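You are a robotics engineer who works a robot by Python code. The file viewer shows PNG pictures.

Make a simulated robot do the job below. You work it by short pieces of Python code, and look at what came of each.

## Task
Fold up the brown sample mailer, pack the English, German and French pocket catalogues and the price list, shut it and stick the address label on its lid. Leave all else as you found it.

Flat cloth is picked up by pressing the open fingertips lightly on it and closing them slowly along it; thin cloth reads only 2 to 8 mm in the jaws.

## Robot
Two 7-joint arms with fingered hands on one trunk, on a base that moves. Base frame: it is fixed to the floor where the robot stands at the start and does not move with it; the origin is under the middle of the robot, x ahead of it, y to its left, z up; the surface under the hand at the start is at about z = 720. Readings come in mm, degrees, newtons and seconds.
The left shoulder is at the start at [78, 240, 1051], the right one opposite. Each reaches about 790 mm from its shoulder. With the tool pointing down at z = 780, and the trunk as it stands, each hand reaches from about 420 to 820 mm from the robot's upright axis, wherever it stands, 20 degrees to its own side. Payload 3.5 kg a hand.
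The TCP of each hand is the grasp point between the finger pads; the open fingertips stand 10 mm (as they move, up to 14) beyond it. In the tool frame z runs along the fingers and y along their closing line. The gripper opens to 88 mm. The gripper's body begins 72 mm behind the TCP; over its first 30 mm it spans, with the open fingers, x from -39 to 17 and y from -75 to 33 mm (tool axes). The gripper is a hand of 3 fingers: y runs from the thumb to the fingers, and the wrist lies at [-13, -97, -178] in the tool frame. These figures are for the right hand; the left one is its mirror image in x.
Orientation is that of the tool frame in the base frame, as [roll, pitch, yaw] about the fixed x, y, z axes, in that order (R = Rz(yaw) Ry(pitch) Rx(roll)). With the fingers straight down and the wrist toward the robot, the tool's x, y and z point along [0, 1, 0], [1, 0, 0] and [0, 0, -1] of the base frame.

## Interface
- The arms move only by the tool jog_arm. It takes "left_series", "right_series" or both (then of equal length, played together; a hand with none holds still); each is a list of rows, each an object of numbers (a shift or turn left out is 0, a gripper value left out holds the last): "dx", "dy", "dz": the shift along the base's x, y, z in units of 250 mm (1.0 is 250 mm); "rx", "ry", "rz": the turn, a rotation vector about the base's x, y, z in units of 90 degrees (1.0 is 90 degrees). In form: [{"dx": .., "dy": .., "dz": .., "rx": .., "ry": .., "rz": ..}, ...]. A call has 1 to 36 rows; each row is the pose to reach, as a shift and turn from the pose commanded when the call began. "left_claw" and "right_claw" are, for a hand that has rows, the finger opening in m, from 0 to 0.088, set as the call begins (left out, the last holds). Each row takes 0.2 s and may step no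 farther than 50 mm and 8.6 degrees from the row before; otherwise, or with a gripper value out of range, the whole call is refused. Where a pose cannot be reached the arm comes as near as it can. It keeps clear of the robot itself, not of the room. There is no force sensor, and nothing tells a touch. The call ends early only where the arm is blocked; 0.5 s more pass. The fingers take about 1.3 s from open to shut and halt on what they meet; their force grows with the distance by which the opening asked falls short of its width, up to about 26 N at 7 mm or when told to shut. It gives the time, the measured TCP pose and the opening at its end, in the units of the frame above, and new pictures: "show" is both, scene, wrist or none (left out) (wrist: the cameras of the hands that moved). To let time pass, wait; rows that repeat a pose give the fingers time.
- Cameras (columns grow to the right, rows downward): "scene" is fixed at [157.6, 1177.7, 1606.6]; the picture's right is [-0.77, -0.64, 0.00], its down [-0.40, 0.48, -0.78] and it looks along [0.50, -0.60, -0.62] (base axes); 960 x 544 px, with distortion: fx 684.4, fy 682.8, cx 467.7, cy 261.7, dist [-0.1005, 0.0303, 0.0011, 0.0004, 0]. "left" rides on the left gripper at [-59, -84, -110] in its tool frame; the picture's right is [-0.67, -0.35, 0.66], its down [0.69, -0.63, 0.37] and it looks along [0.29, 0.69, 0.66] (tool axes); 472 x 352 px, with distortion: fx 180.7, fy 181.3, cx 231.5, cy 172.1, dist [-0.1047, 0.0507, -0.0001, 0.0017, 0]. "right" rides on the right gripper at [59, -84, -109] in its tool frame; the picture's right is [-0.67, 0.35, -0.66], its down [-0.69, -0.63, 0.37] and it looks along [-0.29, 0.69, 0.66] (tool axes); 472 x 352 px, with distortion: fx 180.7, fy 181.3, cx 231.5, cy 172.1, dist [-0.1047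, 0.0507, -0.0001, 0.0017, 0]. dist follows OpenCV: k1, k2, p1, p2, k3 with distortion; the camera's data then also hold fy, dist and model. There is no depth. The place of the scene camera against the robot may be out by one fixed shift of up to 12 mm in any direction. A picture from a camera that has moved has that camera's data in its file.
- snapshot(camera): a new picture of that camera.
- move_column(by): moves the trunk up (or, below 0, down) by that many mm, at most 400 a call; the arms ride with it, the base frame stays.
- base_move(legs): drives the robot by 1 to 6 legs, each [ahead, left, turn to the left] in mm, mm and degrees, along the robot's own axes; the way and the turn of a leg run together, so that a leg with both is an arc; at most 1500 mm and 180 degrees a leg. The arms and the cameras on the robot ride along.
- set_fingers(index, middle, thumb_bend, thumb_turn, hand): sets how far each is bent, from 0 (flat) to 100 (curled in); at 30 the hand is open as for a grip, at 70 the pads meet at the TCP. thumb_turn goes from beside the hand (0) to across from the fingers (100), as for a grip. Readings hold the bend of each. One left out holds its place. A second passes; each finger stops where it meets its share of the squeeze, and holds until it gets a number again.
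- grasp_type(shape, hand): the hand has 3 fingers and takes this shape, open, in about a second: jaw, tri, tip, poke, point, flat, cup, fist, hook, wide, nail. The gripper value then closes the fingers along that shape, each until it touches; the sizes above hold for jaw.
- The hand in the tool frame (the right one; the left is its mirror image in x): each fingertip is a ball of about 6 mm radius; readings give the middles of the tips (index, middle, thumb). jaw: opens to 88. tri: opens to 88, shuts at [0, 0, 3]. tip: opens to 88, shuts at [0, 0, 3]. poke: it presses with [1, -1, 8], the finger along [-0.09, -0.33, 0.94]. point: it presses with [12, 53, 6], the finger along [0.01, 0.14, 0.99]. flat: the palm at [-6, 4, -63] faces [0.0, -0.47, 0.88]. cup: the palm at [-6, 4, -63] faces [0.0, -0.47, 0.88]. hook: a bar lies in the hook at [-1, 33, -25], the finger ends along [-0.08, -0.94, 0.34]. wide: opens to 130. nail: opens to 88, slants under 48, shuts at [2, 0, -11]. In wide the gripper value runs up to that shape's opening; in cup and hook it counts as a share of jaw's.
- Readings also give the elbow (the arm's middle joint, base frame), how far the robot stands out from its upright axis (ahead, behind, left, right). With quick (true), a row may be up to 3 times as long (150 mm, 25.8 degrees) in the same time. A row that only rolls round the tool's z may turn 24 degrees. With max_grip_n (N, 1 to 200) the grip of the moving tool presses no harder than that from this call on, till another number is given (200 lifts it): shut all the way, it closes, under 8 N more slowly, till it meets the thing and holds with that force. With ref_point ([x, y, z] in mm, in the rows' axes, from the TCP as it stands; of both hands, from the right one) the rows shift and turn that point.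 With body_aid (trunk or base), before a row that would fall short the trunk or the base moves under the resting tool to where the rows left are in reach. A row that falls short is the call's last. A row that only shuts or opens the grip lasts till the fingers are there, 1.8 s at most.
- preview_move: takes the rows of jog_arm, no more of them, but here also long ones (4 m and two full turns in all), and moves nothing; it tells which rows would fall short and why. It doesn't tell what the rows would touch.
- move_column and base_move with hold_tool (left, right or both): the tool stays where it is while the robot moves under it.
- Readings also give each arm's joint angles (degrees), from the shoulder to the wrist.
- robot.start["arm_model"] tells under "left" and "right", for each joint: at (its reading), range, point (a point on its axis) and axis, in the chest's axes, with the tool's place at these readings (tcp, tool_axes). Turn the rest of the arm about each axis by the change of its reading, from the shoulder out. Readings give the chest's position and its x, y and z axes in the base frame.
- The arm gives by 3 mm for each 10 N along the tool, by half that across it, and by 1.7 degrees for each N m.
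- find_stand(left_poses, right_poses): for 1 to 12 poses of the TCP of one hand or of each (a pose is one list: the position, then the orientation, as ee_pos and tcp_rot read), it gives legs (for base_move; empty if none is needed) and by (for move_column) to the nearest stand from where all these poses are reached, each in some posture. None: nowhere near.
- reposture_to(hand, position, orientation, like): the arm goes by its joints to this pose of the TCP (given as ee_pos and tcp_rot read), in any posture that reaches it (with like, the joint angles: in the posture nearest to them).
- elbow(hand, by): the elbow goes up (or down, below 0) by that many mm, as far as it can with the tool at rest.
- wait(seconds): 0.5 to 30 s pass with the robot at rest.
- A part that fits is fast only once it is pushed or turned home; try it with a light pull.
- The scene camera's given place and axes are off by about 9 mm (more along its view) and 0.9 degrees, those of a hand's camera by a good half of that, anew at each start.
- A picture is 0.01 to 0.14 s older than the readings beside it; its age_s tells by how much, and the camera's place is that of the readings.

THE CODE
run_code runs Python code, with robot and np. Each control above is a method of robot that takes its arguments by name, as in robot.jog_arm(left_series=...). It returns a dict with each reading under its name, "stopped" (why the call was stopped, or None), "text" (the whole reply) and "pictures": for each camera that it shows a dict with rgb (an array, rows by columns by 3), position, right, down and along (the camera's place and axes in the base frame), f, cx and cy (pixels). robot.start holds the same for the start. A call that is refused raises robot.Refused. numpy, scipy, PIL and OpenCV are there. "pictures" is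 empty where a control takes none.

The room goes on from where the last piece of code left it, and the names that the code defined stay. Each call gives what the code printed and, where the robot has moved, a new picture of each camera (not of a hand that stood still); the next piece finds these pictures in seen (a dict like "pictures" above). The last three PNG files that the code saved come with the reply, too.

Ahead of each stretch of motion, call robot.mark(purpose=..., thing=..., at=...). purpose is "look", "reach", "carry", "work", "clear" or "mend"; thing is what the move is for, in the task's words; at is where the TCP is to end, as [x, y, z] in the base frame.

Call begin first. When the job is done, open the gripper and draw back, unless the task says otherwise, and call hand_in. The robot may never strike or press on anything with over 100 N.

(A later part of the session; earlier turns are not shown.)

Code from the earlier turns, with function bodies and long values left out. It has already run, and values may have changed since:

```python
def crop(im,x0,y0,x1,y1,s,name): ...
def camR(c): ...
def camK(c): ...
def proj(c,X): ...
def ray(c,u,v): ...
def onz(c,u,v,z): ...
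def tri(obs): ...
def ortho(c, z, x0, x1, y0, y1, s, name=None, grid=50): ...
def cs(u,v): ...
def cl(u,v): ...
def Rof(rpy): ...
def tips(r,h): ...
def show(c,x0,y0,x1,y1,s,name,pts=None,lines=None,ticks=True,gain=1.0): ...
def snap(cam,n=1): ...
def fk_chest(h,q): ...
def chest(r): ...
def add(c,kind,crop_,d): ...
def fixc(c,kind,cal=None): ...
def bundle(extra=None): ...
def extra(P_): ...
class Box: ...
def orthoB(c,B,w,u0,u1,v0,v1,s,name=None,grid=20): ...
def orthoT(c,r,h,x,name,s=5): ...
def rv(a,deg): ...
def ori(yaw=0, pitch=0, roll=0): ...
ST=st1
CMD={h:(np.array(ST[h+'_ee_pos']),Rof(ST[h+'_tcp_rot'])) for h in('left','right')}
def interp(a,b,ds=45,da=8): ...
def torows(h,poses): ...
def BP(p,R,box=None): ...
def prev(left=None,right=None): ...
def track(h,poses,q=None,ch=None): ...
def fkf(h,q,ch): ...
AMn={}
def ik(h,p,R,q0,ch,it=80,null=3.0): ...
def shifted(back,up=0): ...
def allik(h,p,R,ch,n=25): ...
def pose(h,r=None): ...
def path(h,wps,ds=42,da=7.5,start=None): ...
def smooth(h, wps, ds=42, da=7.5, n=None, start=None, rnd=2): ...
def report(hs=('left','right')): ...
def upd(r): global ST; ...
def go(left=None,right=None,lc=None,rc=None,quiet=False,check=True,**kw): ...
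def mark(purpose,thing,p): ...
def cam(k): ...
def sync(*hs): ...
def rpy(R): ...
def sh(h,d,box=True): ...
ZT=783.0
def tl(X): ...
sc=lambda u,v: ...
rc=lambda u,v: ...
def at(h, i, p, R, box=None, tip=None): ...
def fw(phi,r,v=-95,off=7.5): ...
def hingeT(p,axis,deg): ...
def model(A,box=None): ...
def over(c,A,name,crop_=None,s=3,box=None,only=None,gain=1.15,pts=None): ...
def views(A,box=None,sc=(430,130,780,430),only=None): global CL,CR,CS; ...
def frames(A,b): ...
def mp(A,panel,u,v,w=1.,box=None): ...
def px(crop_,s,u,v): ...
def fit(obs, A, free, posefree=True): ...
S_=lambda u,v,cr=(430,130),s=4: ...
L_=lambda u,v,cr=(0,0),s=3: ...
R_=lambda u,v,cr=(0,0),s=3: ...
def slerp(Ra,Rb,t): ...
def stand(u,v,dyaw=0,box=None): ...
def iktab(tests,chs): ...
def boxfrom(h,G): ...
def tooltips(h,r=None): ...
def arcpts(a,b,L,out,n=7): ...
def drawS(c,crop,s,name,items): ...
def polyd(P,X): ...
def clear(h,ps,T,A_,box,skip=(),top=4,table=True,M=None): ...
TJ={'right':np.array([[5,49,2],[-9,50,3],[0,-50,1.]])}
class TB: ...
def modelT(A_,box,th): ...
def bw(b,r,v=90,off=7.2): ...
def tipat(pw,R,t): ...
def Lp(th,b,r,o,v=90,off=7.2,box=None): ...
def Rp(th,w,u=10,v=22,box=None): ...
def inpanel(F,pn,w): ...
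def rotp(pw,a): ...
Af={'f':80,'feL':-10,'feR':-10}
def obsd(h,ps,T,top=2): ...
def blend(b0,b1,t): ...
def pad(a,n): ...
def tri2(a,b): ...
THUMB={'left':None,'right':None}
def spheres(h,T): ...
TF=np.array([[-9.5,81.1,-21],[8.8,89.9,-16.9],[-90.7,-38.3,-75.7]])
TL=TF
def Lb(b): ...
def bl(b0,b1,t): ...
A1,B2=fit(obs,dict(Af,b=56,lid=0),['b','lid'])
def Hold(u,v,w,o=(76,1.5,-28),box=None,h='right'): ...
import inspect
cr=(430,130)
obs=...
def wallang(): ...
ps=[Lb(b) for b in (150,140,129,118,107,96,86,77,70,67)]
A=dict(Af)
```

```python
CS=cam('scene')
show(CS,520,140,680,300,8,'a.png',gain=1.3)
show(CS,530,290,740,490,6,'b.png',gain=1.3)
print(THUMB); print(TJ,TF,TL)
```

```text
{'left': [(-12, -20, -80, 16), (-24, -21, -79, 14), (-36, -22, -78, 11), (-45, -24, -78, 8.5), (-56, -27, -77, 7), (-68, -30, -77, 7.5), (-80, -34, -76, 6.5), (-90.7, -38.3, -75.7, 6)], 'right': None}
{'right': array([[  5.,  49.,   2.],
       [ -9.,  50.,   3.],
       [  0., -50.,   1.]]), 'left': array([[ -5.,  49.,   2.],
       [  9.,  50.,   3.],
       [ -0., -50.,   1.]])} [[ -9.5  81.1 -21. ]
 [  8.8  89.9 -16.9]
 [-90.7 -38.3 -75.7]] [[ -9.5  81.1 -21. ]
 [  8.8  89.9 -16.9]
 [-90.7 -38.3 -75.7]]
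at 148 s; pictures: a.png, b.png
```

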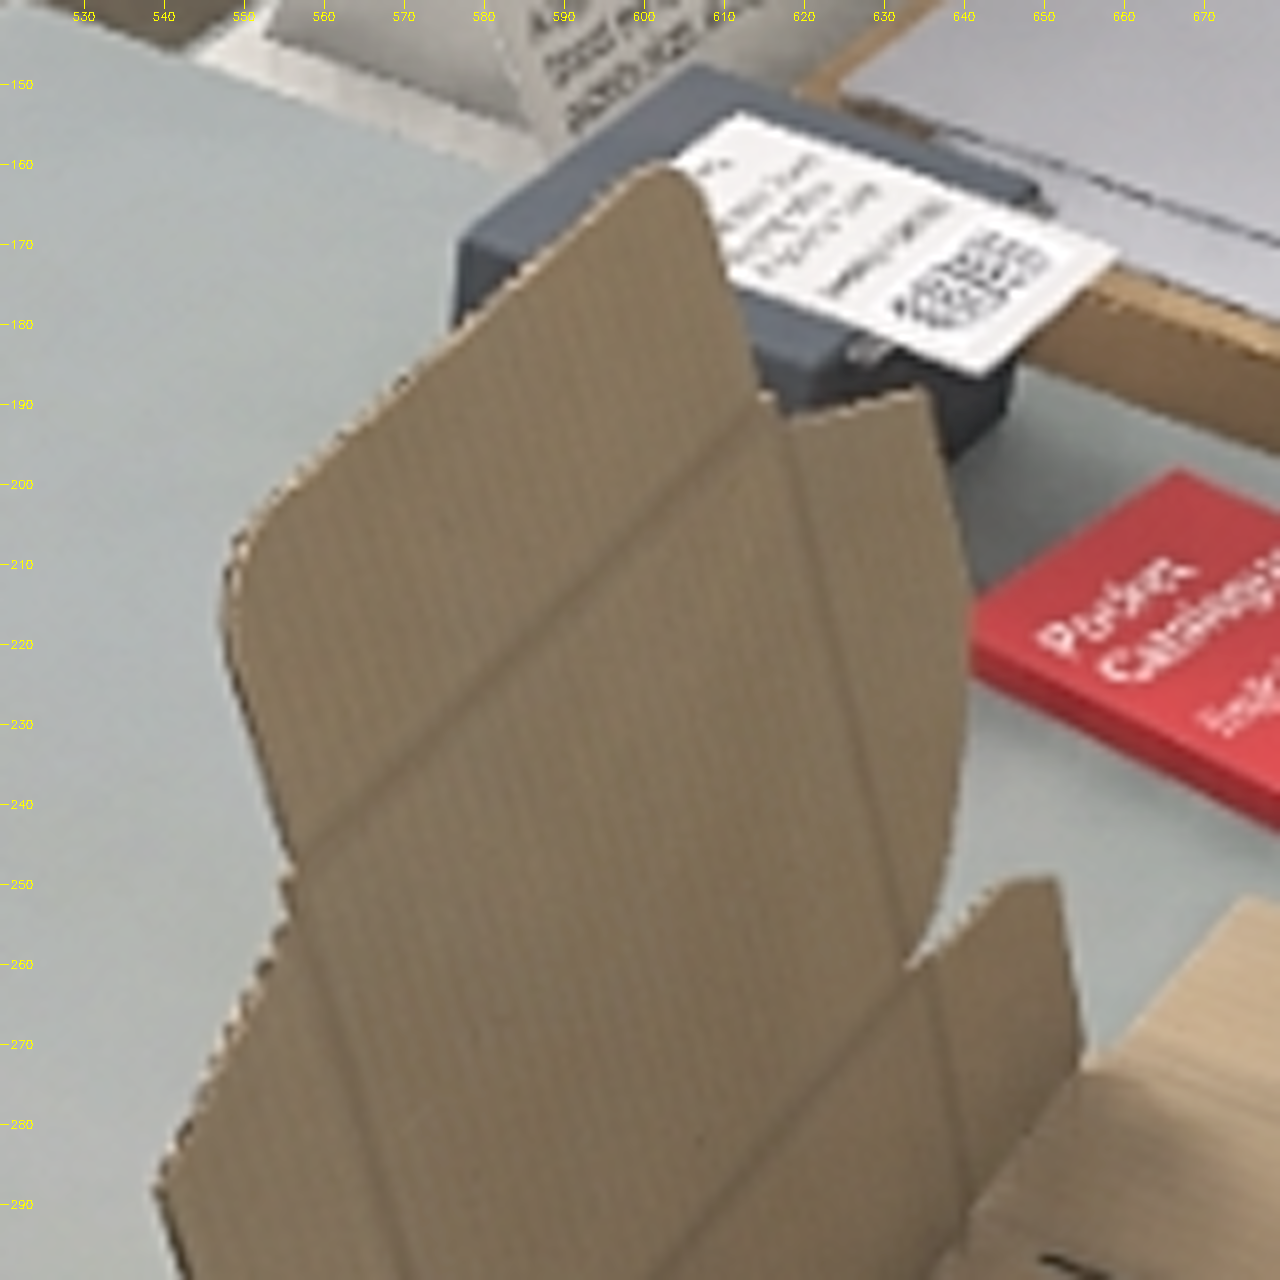

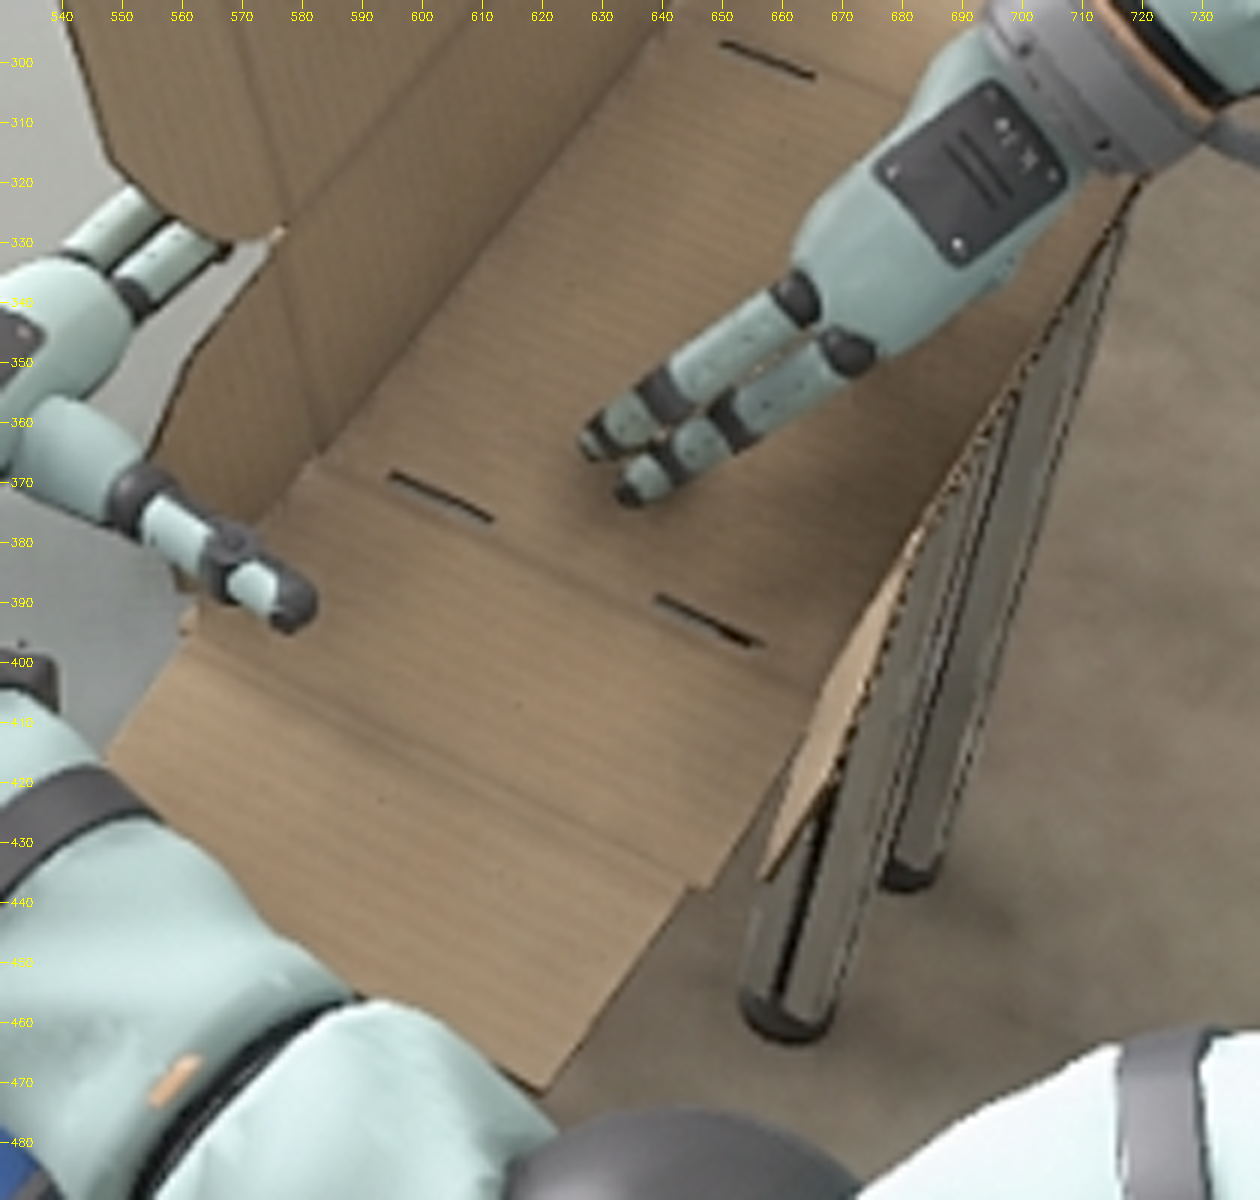

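```python
a=lambda u,v:S_(u,v,(520,140),8); b=lambda u,v:S_(u,v,(530,290),6)
obs=[(*b(390,475),'base',(52.5,104)),(*b(492,522),'base',(23,104)),(*b(657,598),'base',(-23,104)),(*b(762,647),'base',(-52.5,104)),
(*b(722,44),'base',(52.5,-104)),(*b(816,78),'base',(23,-104)),(*b(543,1090),'base',(-65,252.5)),(*b(708,888),'base',(-72,186)),
(*a(775,397),'lid',(278.5,-99)),(*a(290,878),'lid',(278.5,99)),(*a(908,968),'b',(140.5,-99)),(*b(285,228),'b',(140.5,99)),
(*a(922,392),'lfR',(251,-159)),(*a(160,1188),'lfL',(251,159)),(*a(1058,878),'beR',(122,-174)),(*b(190,365),'beL',(134.5,149)),(*b(765,880),'feL',(-74,174))]
A3,B3=fit(obs,dict(Af,b=76,lid=-8,beL=-5,beR=-5),['b','lid','beL','beR','feL'])
views(A3,B3,sc=(490,140,790,490))
```

```text
shift [ 6.9 12.7  4.2] pose [439.9 379.7 783. ] 4.2 {'b': np.float64(71.5), 'lid': np.float64(-1.8), 'beL': np.float64(-1.5), 'beR': np.float64(-0.2), 'feL': np.float64(-10.0)} res [0.5 0.4 0.4 0.7 0.8 0.7 0.5 5.  0.2 0.6 1.  1.3 0.9 0.5 1.5 2.  2.2]
at 150 s; pictures: a.png, b.png, c.png
```

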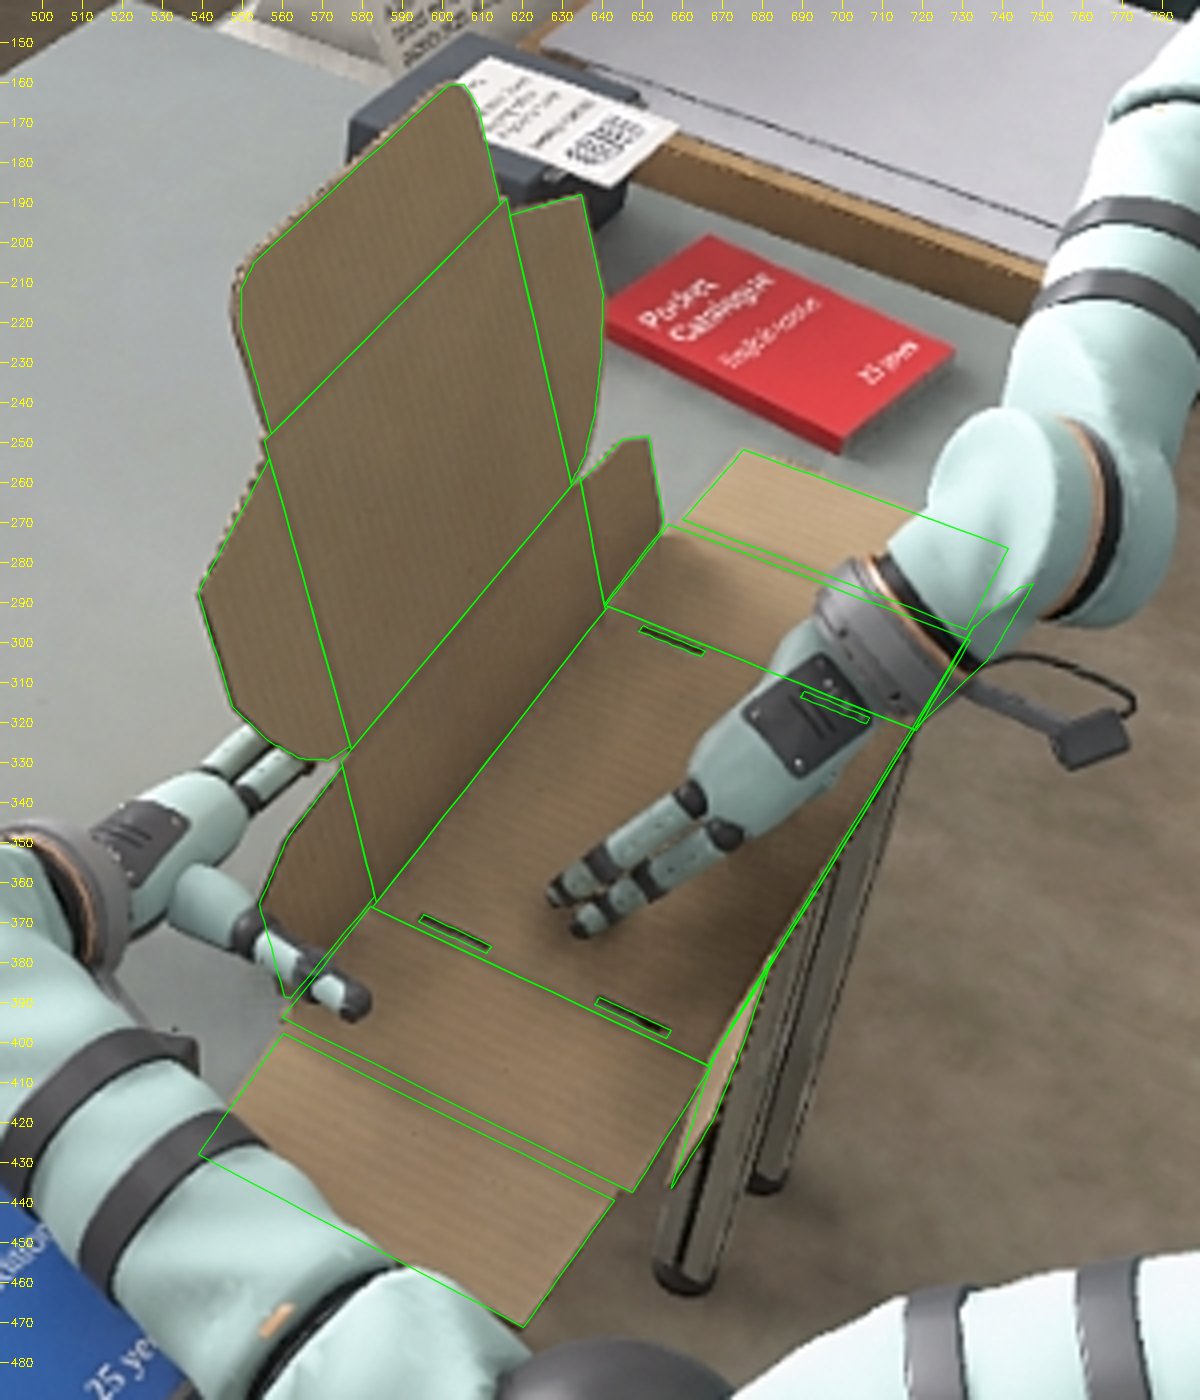

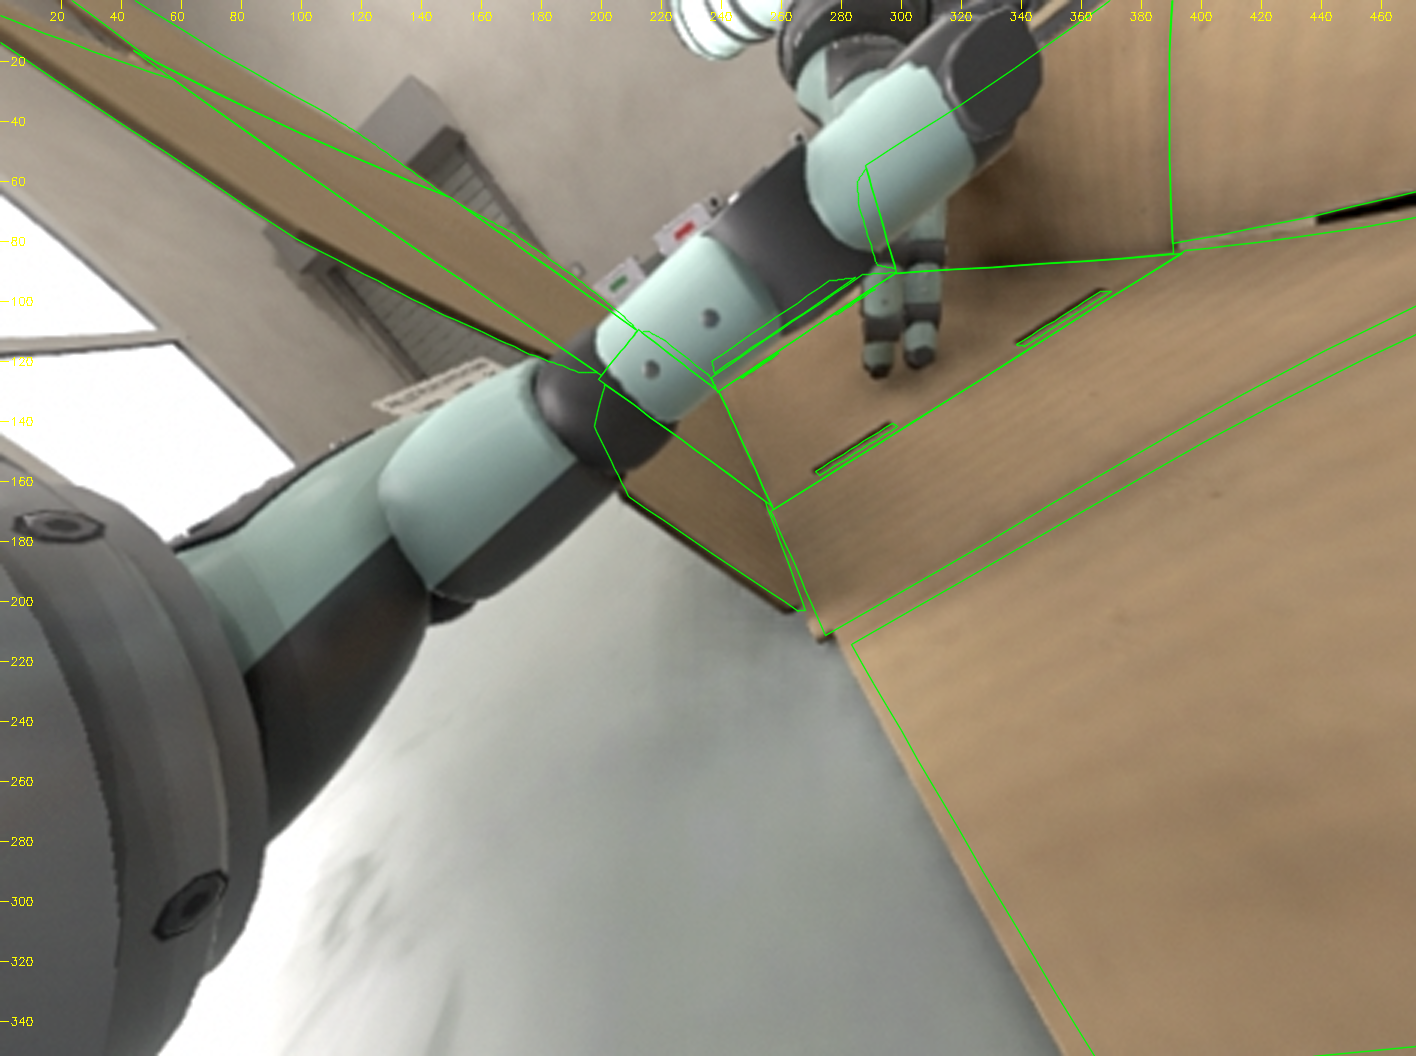

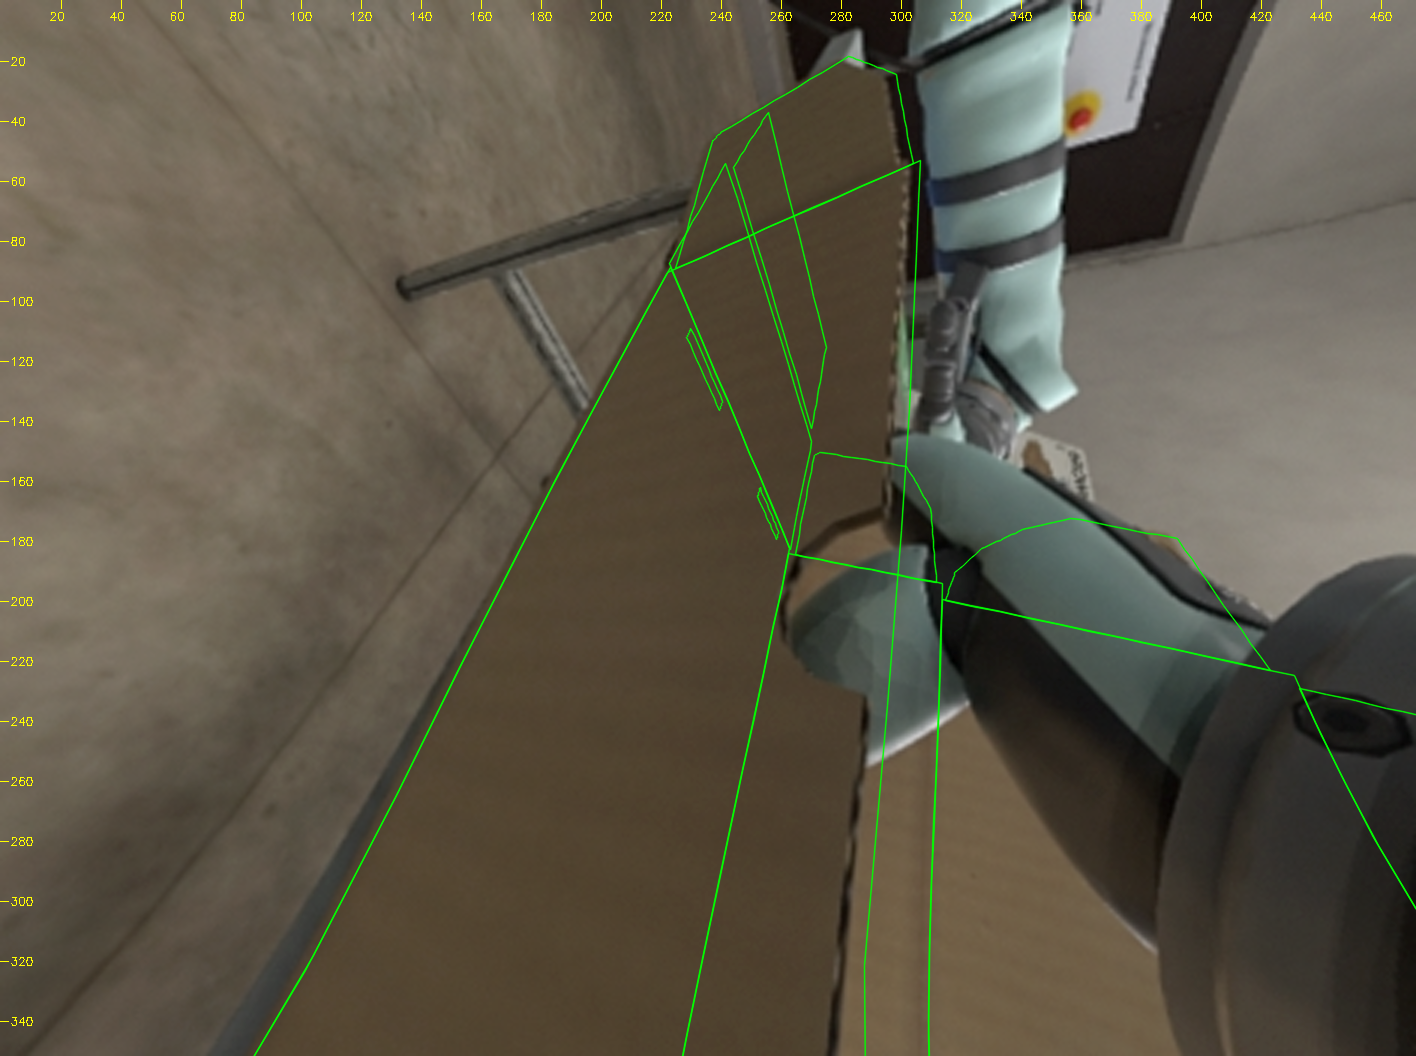

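```python
B3=Box(440.2,379.8,4.0,ZT); A3=dict(f=80,b=71.5,lid=-2,feL=-10,feR=-10,beL=-1,beR=0)
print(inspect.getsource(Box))
def SW(h,ps,T):
    S=spheres(h,T); return np.array([ps[0]+ps[1]@q for n,q,r in S]),np.array([r for n,q,r in S]),[n for n,q,r in S]
def hh(pl,Tl,pr,Tr):
    X,r,n=SW('left',pl,Tl);Y,s,m=SW('right',pr,Tr);D=np.linalg.norm(X[:,None]-Y[None],axis=2)-r[:,None]-s[None];i,j=np.unravel_index(D.argmin(),D.shape);return round(float(D[i,j]),1),n[i],m[j]
for v in(-20,-30,-45):
  for o in((76,1.5,-28),(85,1.5,-15),(90,1,0)):
    H=Hold(-5 if o[2]>-20 else -11,v,0.5,o,B3)
    q,e,_=ik('right',*H,ST['right_joint angles'],chest(ST))
    print(v,o,B3.L(H[0]).round(),round(e,1),q.round(),[clear('right',H,TJ['right'],dict(A3,**d),B3,skip=('base',),top=2,table=False) for d in (dict(feL=145,beL=145),dict(oL=95,iL=90))])
```

```text
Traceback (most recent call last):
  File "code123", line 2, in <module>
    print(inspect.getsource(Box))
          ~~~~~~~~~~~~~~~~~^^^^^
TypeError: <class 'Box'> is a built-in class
at 150 s; pictures: none, as the robot has not moved
```

```python
def SW(h,ps,T):
    S=spheres(h,T); return np.array([ps[0]+ps[1]@q for n,q,r in S]),np.array([r for n,q,r in S]),[n for n,q,r in S]
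def hh(pl,Tl,pr,Tr):
    X,r,n=SW('left',pl,Tl);Y,s,m=SW('right',pr,Tr);D=np.linalg.norm(X[:,None]-Y[None],axis=2)-r[:,None]-s[None];i,j=np.unravel_index(D.argmin(),D.shape);return round(float(D[i,j]),1),n[i],m[j]
for v in(-20,-30,-45):
  for o in((76,1.5,-28),(85,1.5,-15),(90,1,0)):
    H=Hold(-5 if o[2]>-20 else -11,v,0.5,o,B3)
    q,e,_=ik('right',*H,ST['right_joint angles'],chest(ST))
    print(v,o,B3.L(H[0]).round(),round(e,1),q.round(),[clear('right',H,TJ['right'],dict(A3,**d),B3,skip=('base',),top=2,table=False) for d in (dict(feL=145,beL=145),dict(oL=95,iL=90))])
for h in('left','right'): print(AMn[h]['lo'],AMn[h]['hi'])
```

```text
-20 (76, 1.5, -28) [-11. -20.   3.] 0.0 [ 65.  44. -60. 122.  57. -71.  19.] [[(4.5, 'f', 'palm'), (21.6, 'feL', 'idx3')], [(4.5, 'f', 'palm'), (6.9, 'iL', 'mid1')]]
-20 (85, 1.5, -15) [ -5. -20.   2.] 0.0 [ 70.  46. -58. 111.  84. -64.  -2.] [[(19.2, 'f', 'cam'), (20.6, 'feR', 'cam')], [(8.5, 'iL', 'mid1'), (19.2, 'f', 'cam')]]
-20 (90, 1, 0) [ -5. -20.   2.] 0.1 [ 70.  40. -52.  97. 108. -78. -11.] [[(26.4, 'feL', 'idx6'), (29.3, 'beL', 'mid5')], [(9.2, 'iL', 'mid1'), (33.0, 'oR', 'th7')]]
-30 (76, 1.5, -28) [-11. -30.   3.] 0.0 [ 64.  46. -59. 122.  57. -70.  18.] [[(4.5, 'f', 'palm'), (21.8, 'feR', 'flange')], [(4.5, 'f', 'palm'), (14.9, 'iL', 'mid2')]]
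-30 (85, 1.5, -15) [ -5. -30.   2.] 0.0 [ 69.  48. -58. 112.  85. -63.  -3.] [[(20.3, 'f', 'cam'), (20.8, 'feR', 'cam')], [(15.6, 'iL', 'mid2'), (20.3, 'f', 'cam')]]
-30 (90, 1, 0) [ -5. -30.   2.] 0.1 [ 69.  41. -51.  98. 109. -78. -12.] [[(23.1, 'oR', 'th7'), (34.0, 'feL', 'idx6')], [(16.8, 'iL', 'mid2'), (23.1, 'oR', 'th7')]]
-45 (76, 1.5, -28) [-11. -45.   3.] 0.0 [ 63.  49. -58. 123.  58. -69.  16.] [[(4.5, 'f', 'palm'), (9.3, 'oR', 'th7')], [(4.5, 'f', 'palm'), (9.3, 'oR', 'th7')]]
-45 (85, 1.5, -15) [ -5. -45.   2.] 0.0 [ 68.  50. -57. 112.  87. -63.  -6.] [[(8.2, 'oR', 'th7'), (21.3, 'feR', 'cam')], [(8.2, 'oR', 'th7'), (21.3, 'feR', 'cam')]]
-45 (90, 1, 0) [ -5. -45.   2.] 0.1 [ 68.  43. -50.  99. 110. -79. -13.] [[(8.1, 'oR', 'th7'), (41.8, 'feR', 'cam')], [(8.1, 'oR', 'th7'), (29.0, 'iL', 'mid2')]]
[ -66.  -23. -147.    2. -164. -164. -172.] [170. 147. 147. 144. 164. 164. 172.]
[ -66.  -23. -147.    2. -164. -164. -172.] [170. 147. 147. 144. 164. 164. 172.]
at 150 s; pictures: none, as the robot has not moved
```

```python
def earpose(h,ear,e,r,ht,o,T,A,box,pen=0.):
    # hand pose with its fingers just touching the ear's outer face; mean fingertip at radius r, height ht in the ear
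    s=1 if ear[-1]=='L' else -1; k=1 if ear[0]=='b' else -1
    A_=dict(A);A_[ear]=e;F=frames(A_,box)[ear];R=box.R@ori(*o);t=(np.array(T[0])+T[1])/2
    n=-F[:3,2];p0=(F@[k*(71+ht),s*(107+r),1,1])[:3]
    S=spheres(h,T);Q=np.array([R@q for nm,q,rr in S]);rr=np.array([x[2] for x in S]);P=model(A_,box)[ear]
    d=40.
    while d>-5:
        p=p0+n*d-R@t;c=polyd(P,p+Q)-rr-1
        if c.min()<0.15:break
        d-=max(0.1,c.min()*0.7)
    i=c.argmin()
    return (p-n*pen,R),A_,S[i][0],(np.linalg.inv(F)@np.r_[p+Q[i],1])[:3]
H3=Hold(-5,-32,-0.5,(85,1.5,-12),B3)
q=ST['left_joint angles']
for ear,rows in (('beL',[(0,40,28,(-90,14,-6)),(25,42,28,(-90,12,-4)),(50,45,28,(-90,10,0)),(75,47,27,(-90,10,0)),(100,48,26,(-90,10,0)),(125,48,25,(-90,10,0)),(148,48,25,(-90,10,0))]),
                 ('feL',[(-10,40,28,(-85,10,0)),(25,42,28,(-85,10,0)),(50,45,28,(-85,10,0)),(75,47,27,(-85,10,0)),(100,48,26,(-85,10,0)),(125,48,25,(-85,10,0)),(148,48,25,(-85,10,0))])):
  for e,r_,ht,o in rows:
    Ab=dict(A3,beL=83) if ear=='feL' else A3
    ps,A_,nm,loc=earpose('left',ear,e,r_,ht,o,TF,Ab,B3)
    q,er,_=ik('left',*ps,q,chest(ST))
    print(ear,e,B3.L(ps[0]+ps[1]@TF[0]).round(),nm,loc.round(),round(er,1),q.round(),clear('left',ps,TF,A_,B3,skip=(ear,),top=3),hh(ps,TF,H3,TJ['right']))
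```

```text
beL 0 [ 90. 152.  23.] idx4 [117. 176.  -7.] 0.1 [  53.   43.  -14.   66.  132. -109.  -36.] [(13.4, 'table', 'mid7'), (21.3, 'oL', 'idx7'), (38.5, 'b', 'mid7')] (143.1, 'idx7', 'mid5')
beL 25 [ 65. 155.  31.] idx7 [ 98. 157.  -6.] 0.1 [  49.   49.  -17.   77.  133. -103.  -35.] [(21.6, 'table', 'mid7'), (22.0, 'oL', 'mid7'), (32.1, 'b', 'mid7')] (134.9, 'idx7', 'mid5')
beL 50 [ 44. 148.  38.] idx7 [ 97. 162.  -6.] 0.1 [ 45.  54. -19.  88. 130. -95. -35.] [(27.3, 'oL', 'mid7'), (29.3, 'table', 'mid7'), (29.9, 'b', 'mid7')] (118.3, 'mid7', 'mid5')
beL 75 [ 30. 133.  42.] mid7 [100. 144.  -6.] 0.1 [ 44.  56. -20.  93. 128. -91. -33.] [(30.7, 'b', 'mid7'), (31.0, 'oL', 'mid7'), (33.0, 'table', 'mid7')] (99.4, 'mid7', 'mid5')
beL 100 [ 23. 116.  43.] mid7 [ 99. 147.  -6.] 0.1 [ 45.  56. -22.  96. 126. -88. -31.] [(32.1, 'base', 'mid7'), (32.2, 'oL', 'mid7'), (33.5, 'b', 'mid7')] (82.2, 'mid7', 'mid5')
beL 125 [24. 97. 41.] mid7 [ 98. 150.  -6.] 0.1 [ 46.  54. -24.  97. 124. -86. -29.] [(30.9, 'base', 'mid7'), (32.5, 'b', 'mid7'), (32.9, 'table', 'mid7')] (65.4, 'mid7', 'mid5')
beL 148 [32. 80. 39.] mid7 [ 98. 154.  -6.] 0.1 [ 49.  52. -26.  95. 122. -86. -29.] [(24.0, 'b', 'mid7'), (28.2, 'base', 'mid7'), (30.2, 'table', 'mid7')] (53.8, 'idx7', 'mid4')
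feL -10 [-114.  146.   25.] mid3 [-117.  180.   -5.] 0.1 [ 12.  72. -10. 127. 119. -65. -32.] [(24.3, 'oL', 'mid7'), (30.3, 'f', 'mid7'), (35.9, 'base', 'mid7')] (136.6, 'mid7', 'idx5')
feL 25 [-83. 156.  30.] mid7 [-96. 149.  -6.] 0.1 [ 17.  70. -10. 121. 123. -71. -33.] [(19.7, 'oL', 'mid7'), (33.7, 'iL', 'mid5'), (35.9, 'f', 'mid7')] (130.7, 'mid7', 'idx5')
feL 50 [-62. 152.  34.] mid7 [-96. 157.  -6.] 0.1 [ 22.  68. -13. 117. 123. -74. -31.] [(23.5, 'oL', 'mid7'), (25.5, 'table', 'mid7'), (38.9, 'base', 'mid7')] (118.8, 'mid7', 'mid4')
feL 75 [-44. 136.  36.] mid7 [-95. 162.  -6.] 0.1 [ 28.  66. -17. 115. 122. -75. -29.] [(25.6, 'oL', 'mid7'), (27.6, 'table', 'mid7'), (30.3, 'base', 'mid7')] (98.1, 'mid7', 'mid4')
feL 100 [-37. 112.  36.] mid7 [-94. 165.  -6.] 0.1 [ 33.  64. -22. 115. 118. -73. -26.] [(23.2, 'beL', 'mid6'), (25.8, 'base', 'mid7'), (26.4, 'oL', 'mid7')] (73.0, 'mid7', 'mid4')
feL 125 [-41.  91.  35.] idx7 [-99. 145.  -6.] 0.1 [ 36.  64. -26. 116. 115. -69. -23.] [(24.1, 'base', 'mid7'), (26.1, 'table', 'mid7'), (28.4, 'f', 'idx7')] (54.3, 'mid7', 'mid4')
feL 148 [-49.  77.  33.] idx7 [-99. 147.  -6.] 0.1 [ 38.  64. -29. 119. 112. -66. -21.] [(20.1, 'f', 'idx7'), (22.7, 'base', 'mid7'), (24.7, 'table', 'mid7')] (45.4, 'mid7', 'idx4')
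at 150 s; pictures: none, as the robot has not moved
```

```python
def pathclear(h,ps,T,A,box,skip=(),table=True):
    M=model(A,box);w=[(clear(h,p,T,A,box,skip=skip,top=1,table=table,M=M)[0],i) for i,p in enumerate(ps)]
    return min(w)
up=lambda p,d:(p[0]+np.array([0,0,d*1.]),p[1])
rowsB=[(0,40,28,(-90,14,-6)),(22,42,28,(-90,12,-4)),(44,46,27,(-90,10,0)),(66,50,26,(-90,10,0)),(88,52,25,(-90,10,0)),(108,52,24,(-90,10,0)),(126,52,23,(-90,10,0)),(141,52,23,(-90,10,0)),(150,52,23,(-90,10,0))]
EB=[earpose('left','beL',e,r_,ht,o,TF,A3,B3)[0] for e,r_,ht,o in rowsB]
pre=(EB[0][0]+B3.R@np.array([7,0,3.]),EB[0][1])
pr=smooth('right',[up(CMD['right'],14),up(H3,14),H3])
pl=smooth('left',[pre],n=len(pr))
print(len(pr),len(pl),pathclear('left',pl,TF,A3,B3),pathclear('right',pr,TJ['right'],A3,B3,skip=('base',),table=False))
print([B3.L(p[0]+p[1]@TF[0]).round().tolist() for p in EB])
n=max(len(pl),len(pr))
print(prev(left=pad(pl,n)+EB,right=pad(pr,n+len(EB))))
```

```text
4 4 ((4.5, 'beL', 'idx4'), 3) ((19.3, 'f', 'th0'), 0)
[[90.0, 152.0, 23.0], [68.0, 156.0, 30.0], [47.0, 152.0, 36.0], [30.0, 139.0, 40.0], [21.0, 125.0, 42.0], [18.0, 109.0, 42.0], [20.0, 94.0, 40.0], [26.0, 82.0, 39.0], [30.0, 75.0, 37.0]]
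every row is in reach
left fingertips at the last pose, as now bent (base frame): [[465.0, 457.0, 820.0], [483.0, 450.0, 818.0], [375.0, 579.0, 852.0]]
right fingertips at the last pose, as now bent (base frame): [[433.0, 398.0, 781.0], [447.0, 397.0, 783.0], [437.0, 298.0, 782.0]]
at 153 s; pictures: scene
```

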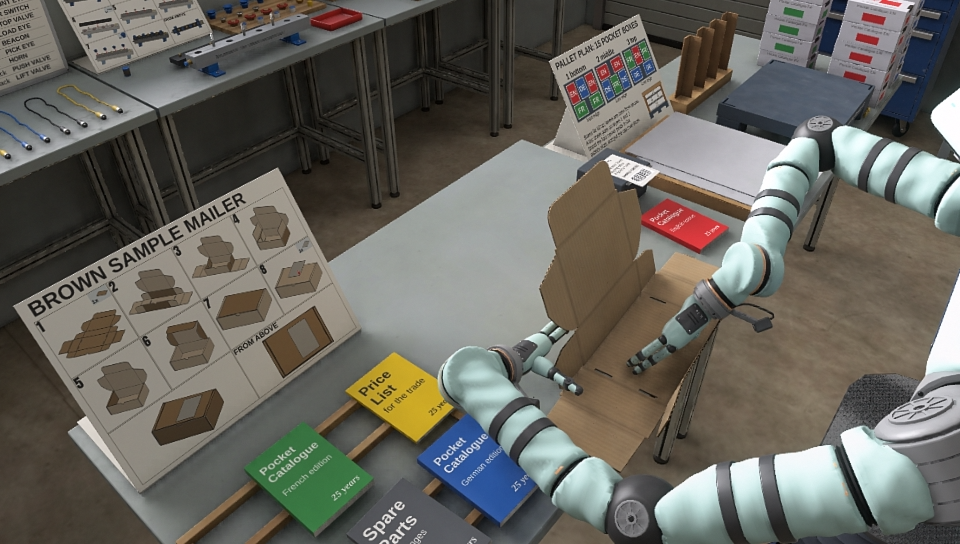

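```python
def mixp(a,b,t): return (a[0]+(b[0]-a[0])*t,slerp(a[1],b[1],t))
c=CMD['right']
pr=[up(c,15),up(mixp(c,H3,0.33),20),up(mixp(c,H3,0.67),20),up(H3,15),up(H3,5),H3]
pl=smooth('left',[pre],n=6)
mark('work','back left ear of the mailer',EB[-1])
r=go(left=pl+EB,right=pr)
A=dict(A3,beL=146)
views(A,B3,sc=(490,140,790,490))
```

```text
left tcp [ 36.4 166.8   2.4] err [0.  0.1 0.1] [-0.3 -0.1 -0.1] open 138.5 tips [[32.1, 90.6, 37.0], [51.0, 83.1, 33.9], [-56.7, 212.2, 69.4]] q [46.0, 47.0, -20.0, 96.0, 120.0, -92.0, -25.0]
right tcp [  3.3 -20.1   6.2] err [-1.1 -0.6  5. ] [-0.1 -0.2  0.3] open 79.8 tips [[-1.0, 29.4, 4.1], [13.7, 30.2, 6.5], [4.2, -71.6, 3.9]] q [110.0, 53.0, -108.0, 111.0, 90.0, -22.0, -4.0]
at 157 s; pictures: scene, right, left, a.png, b.png, c.png
```

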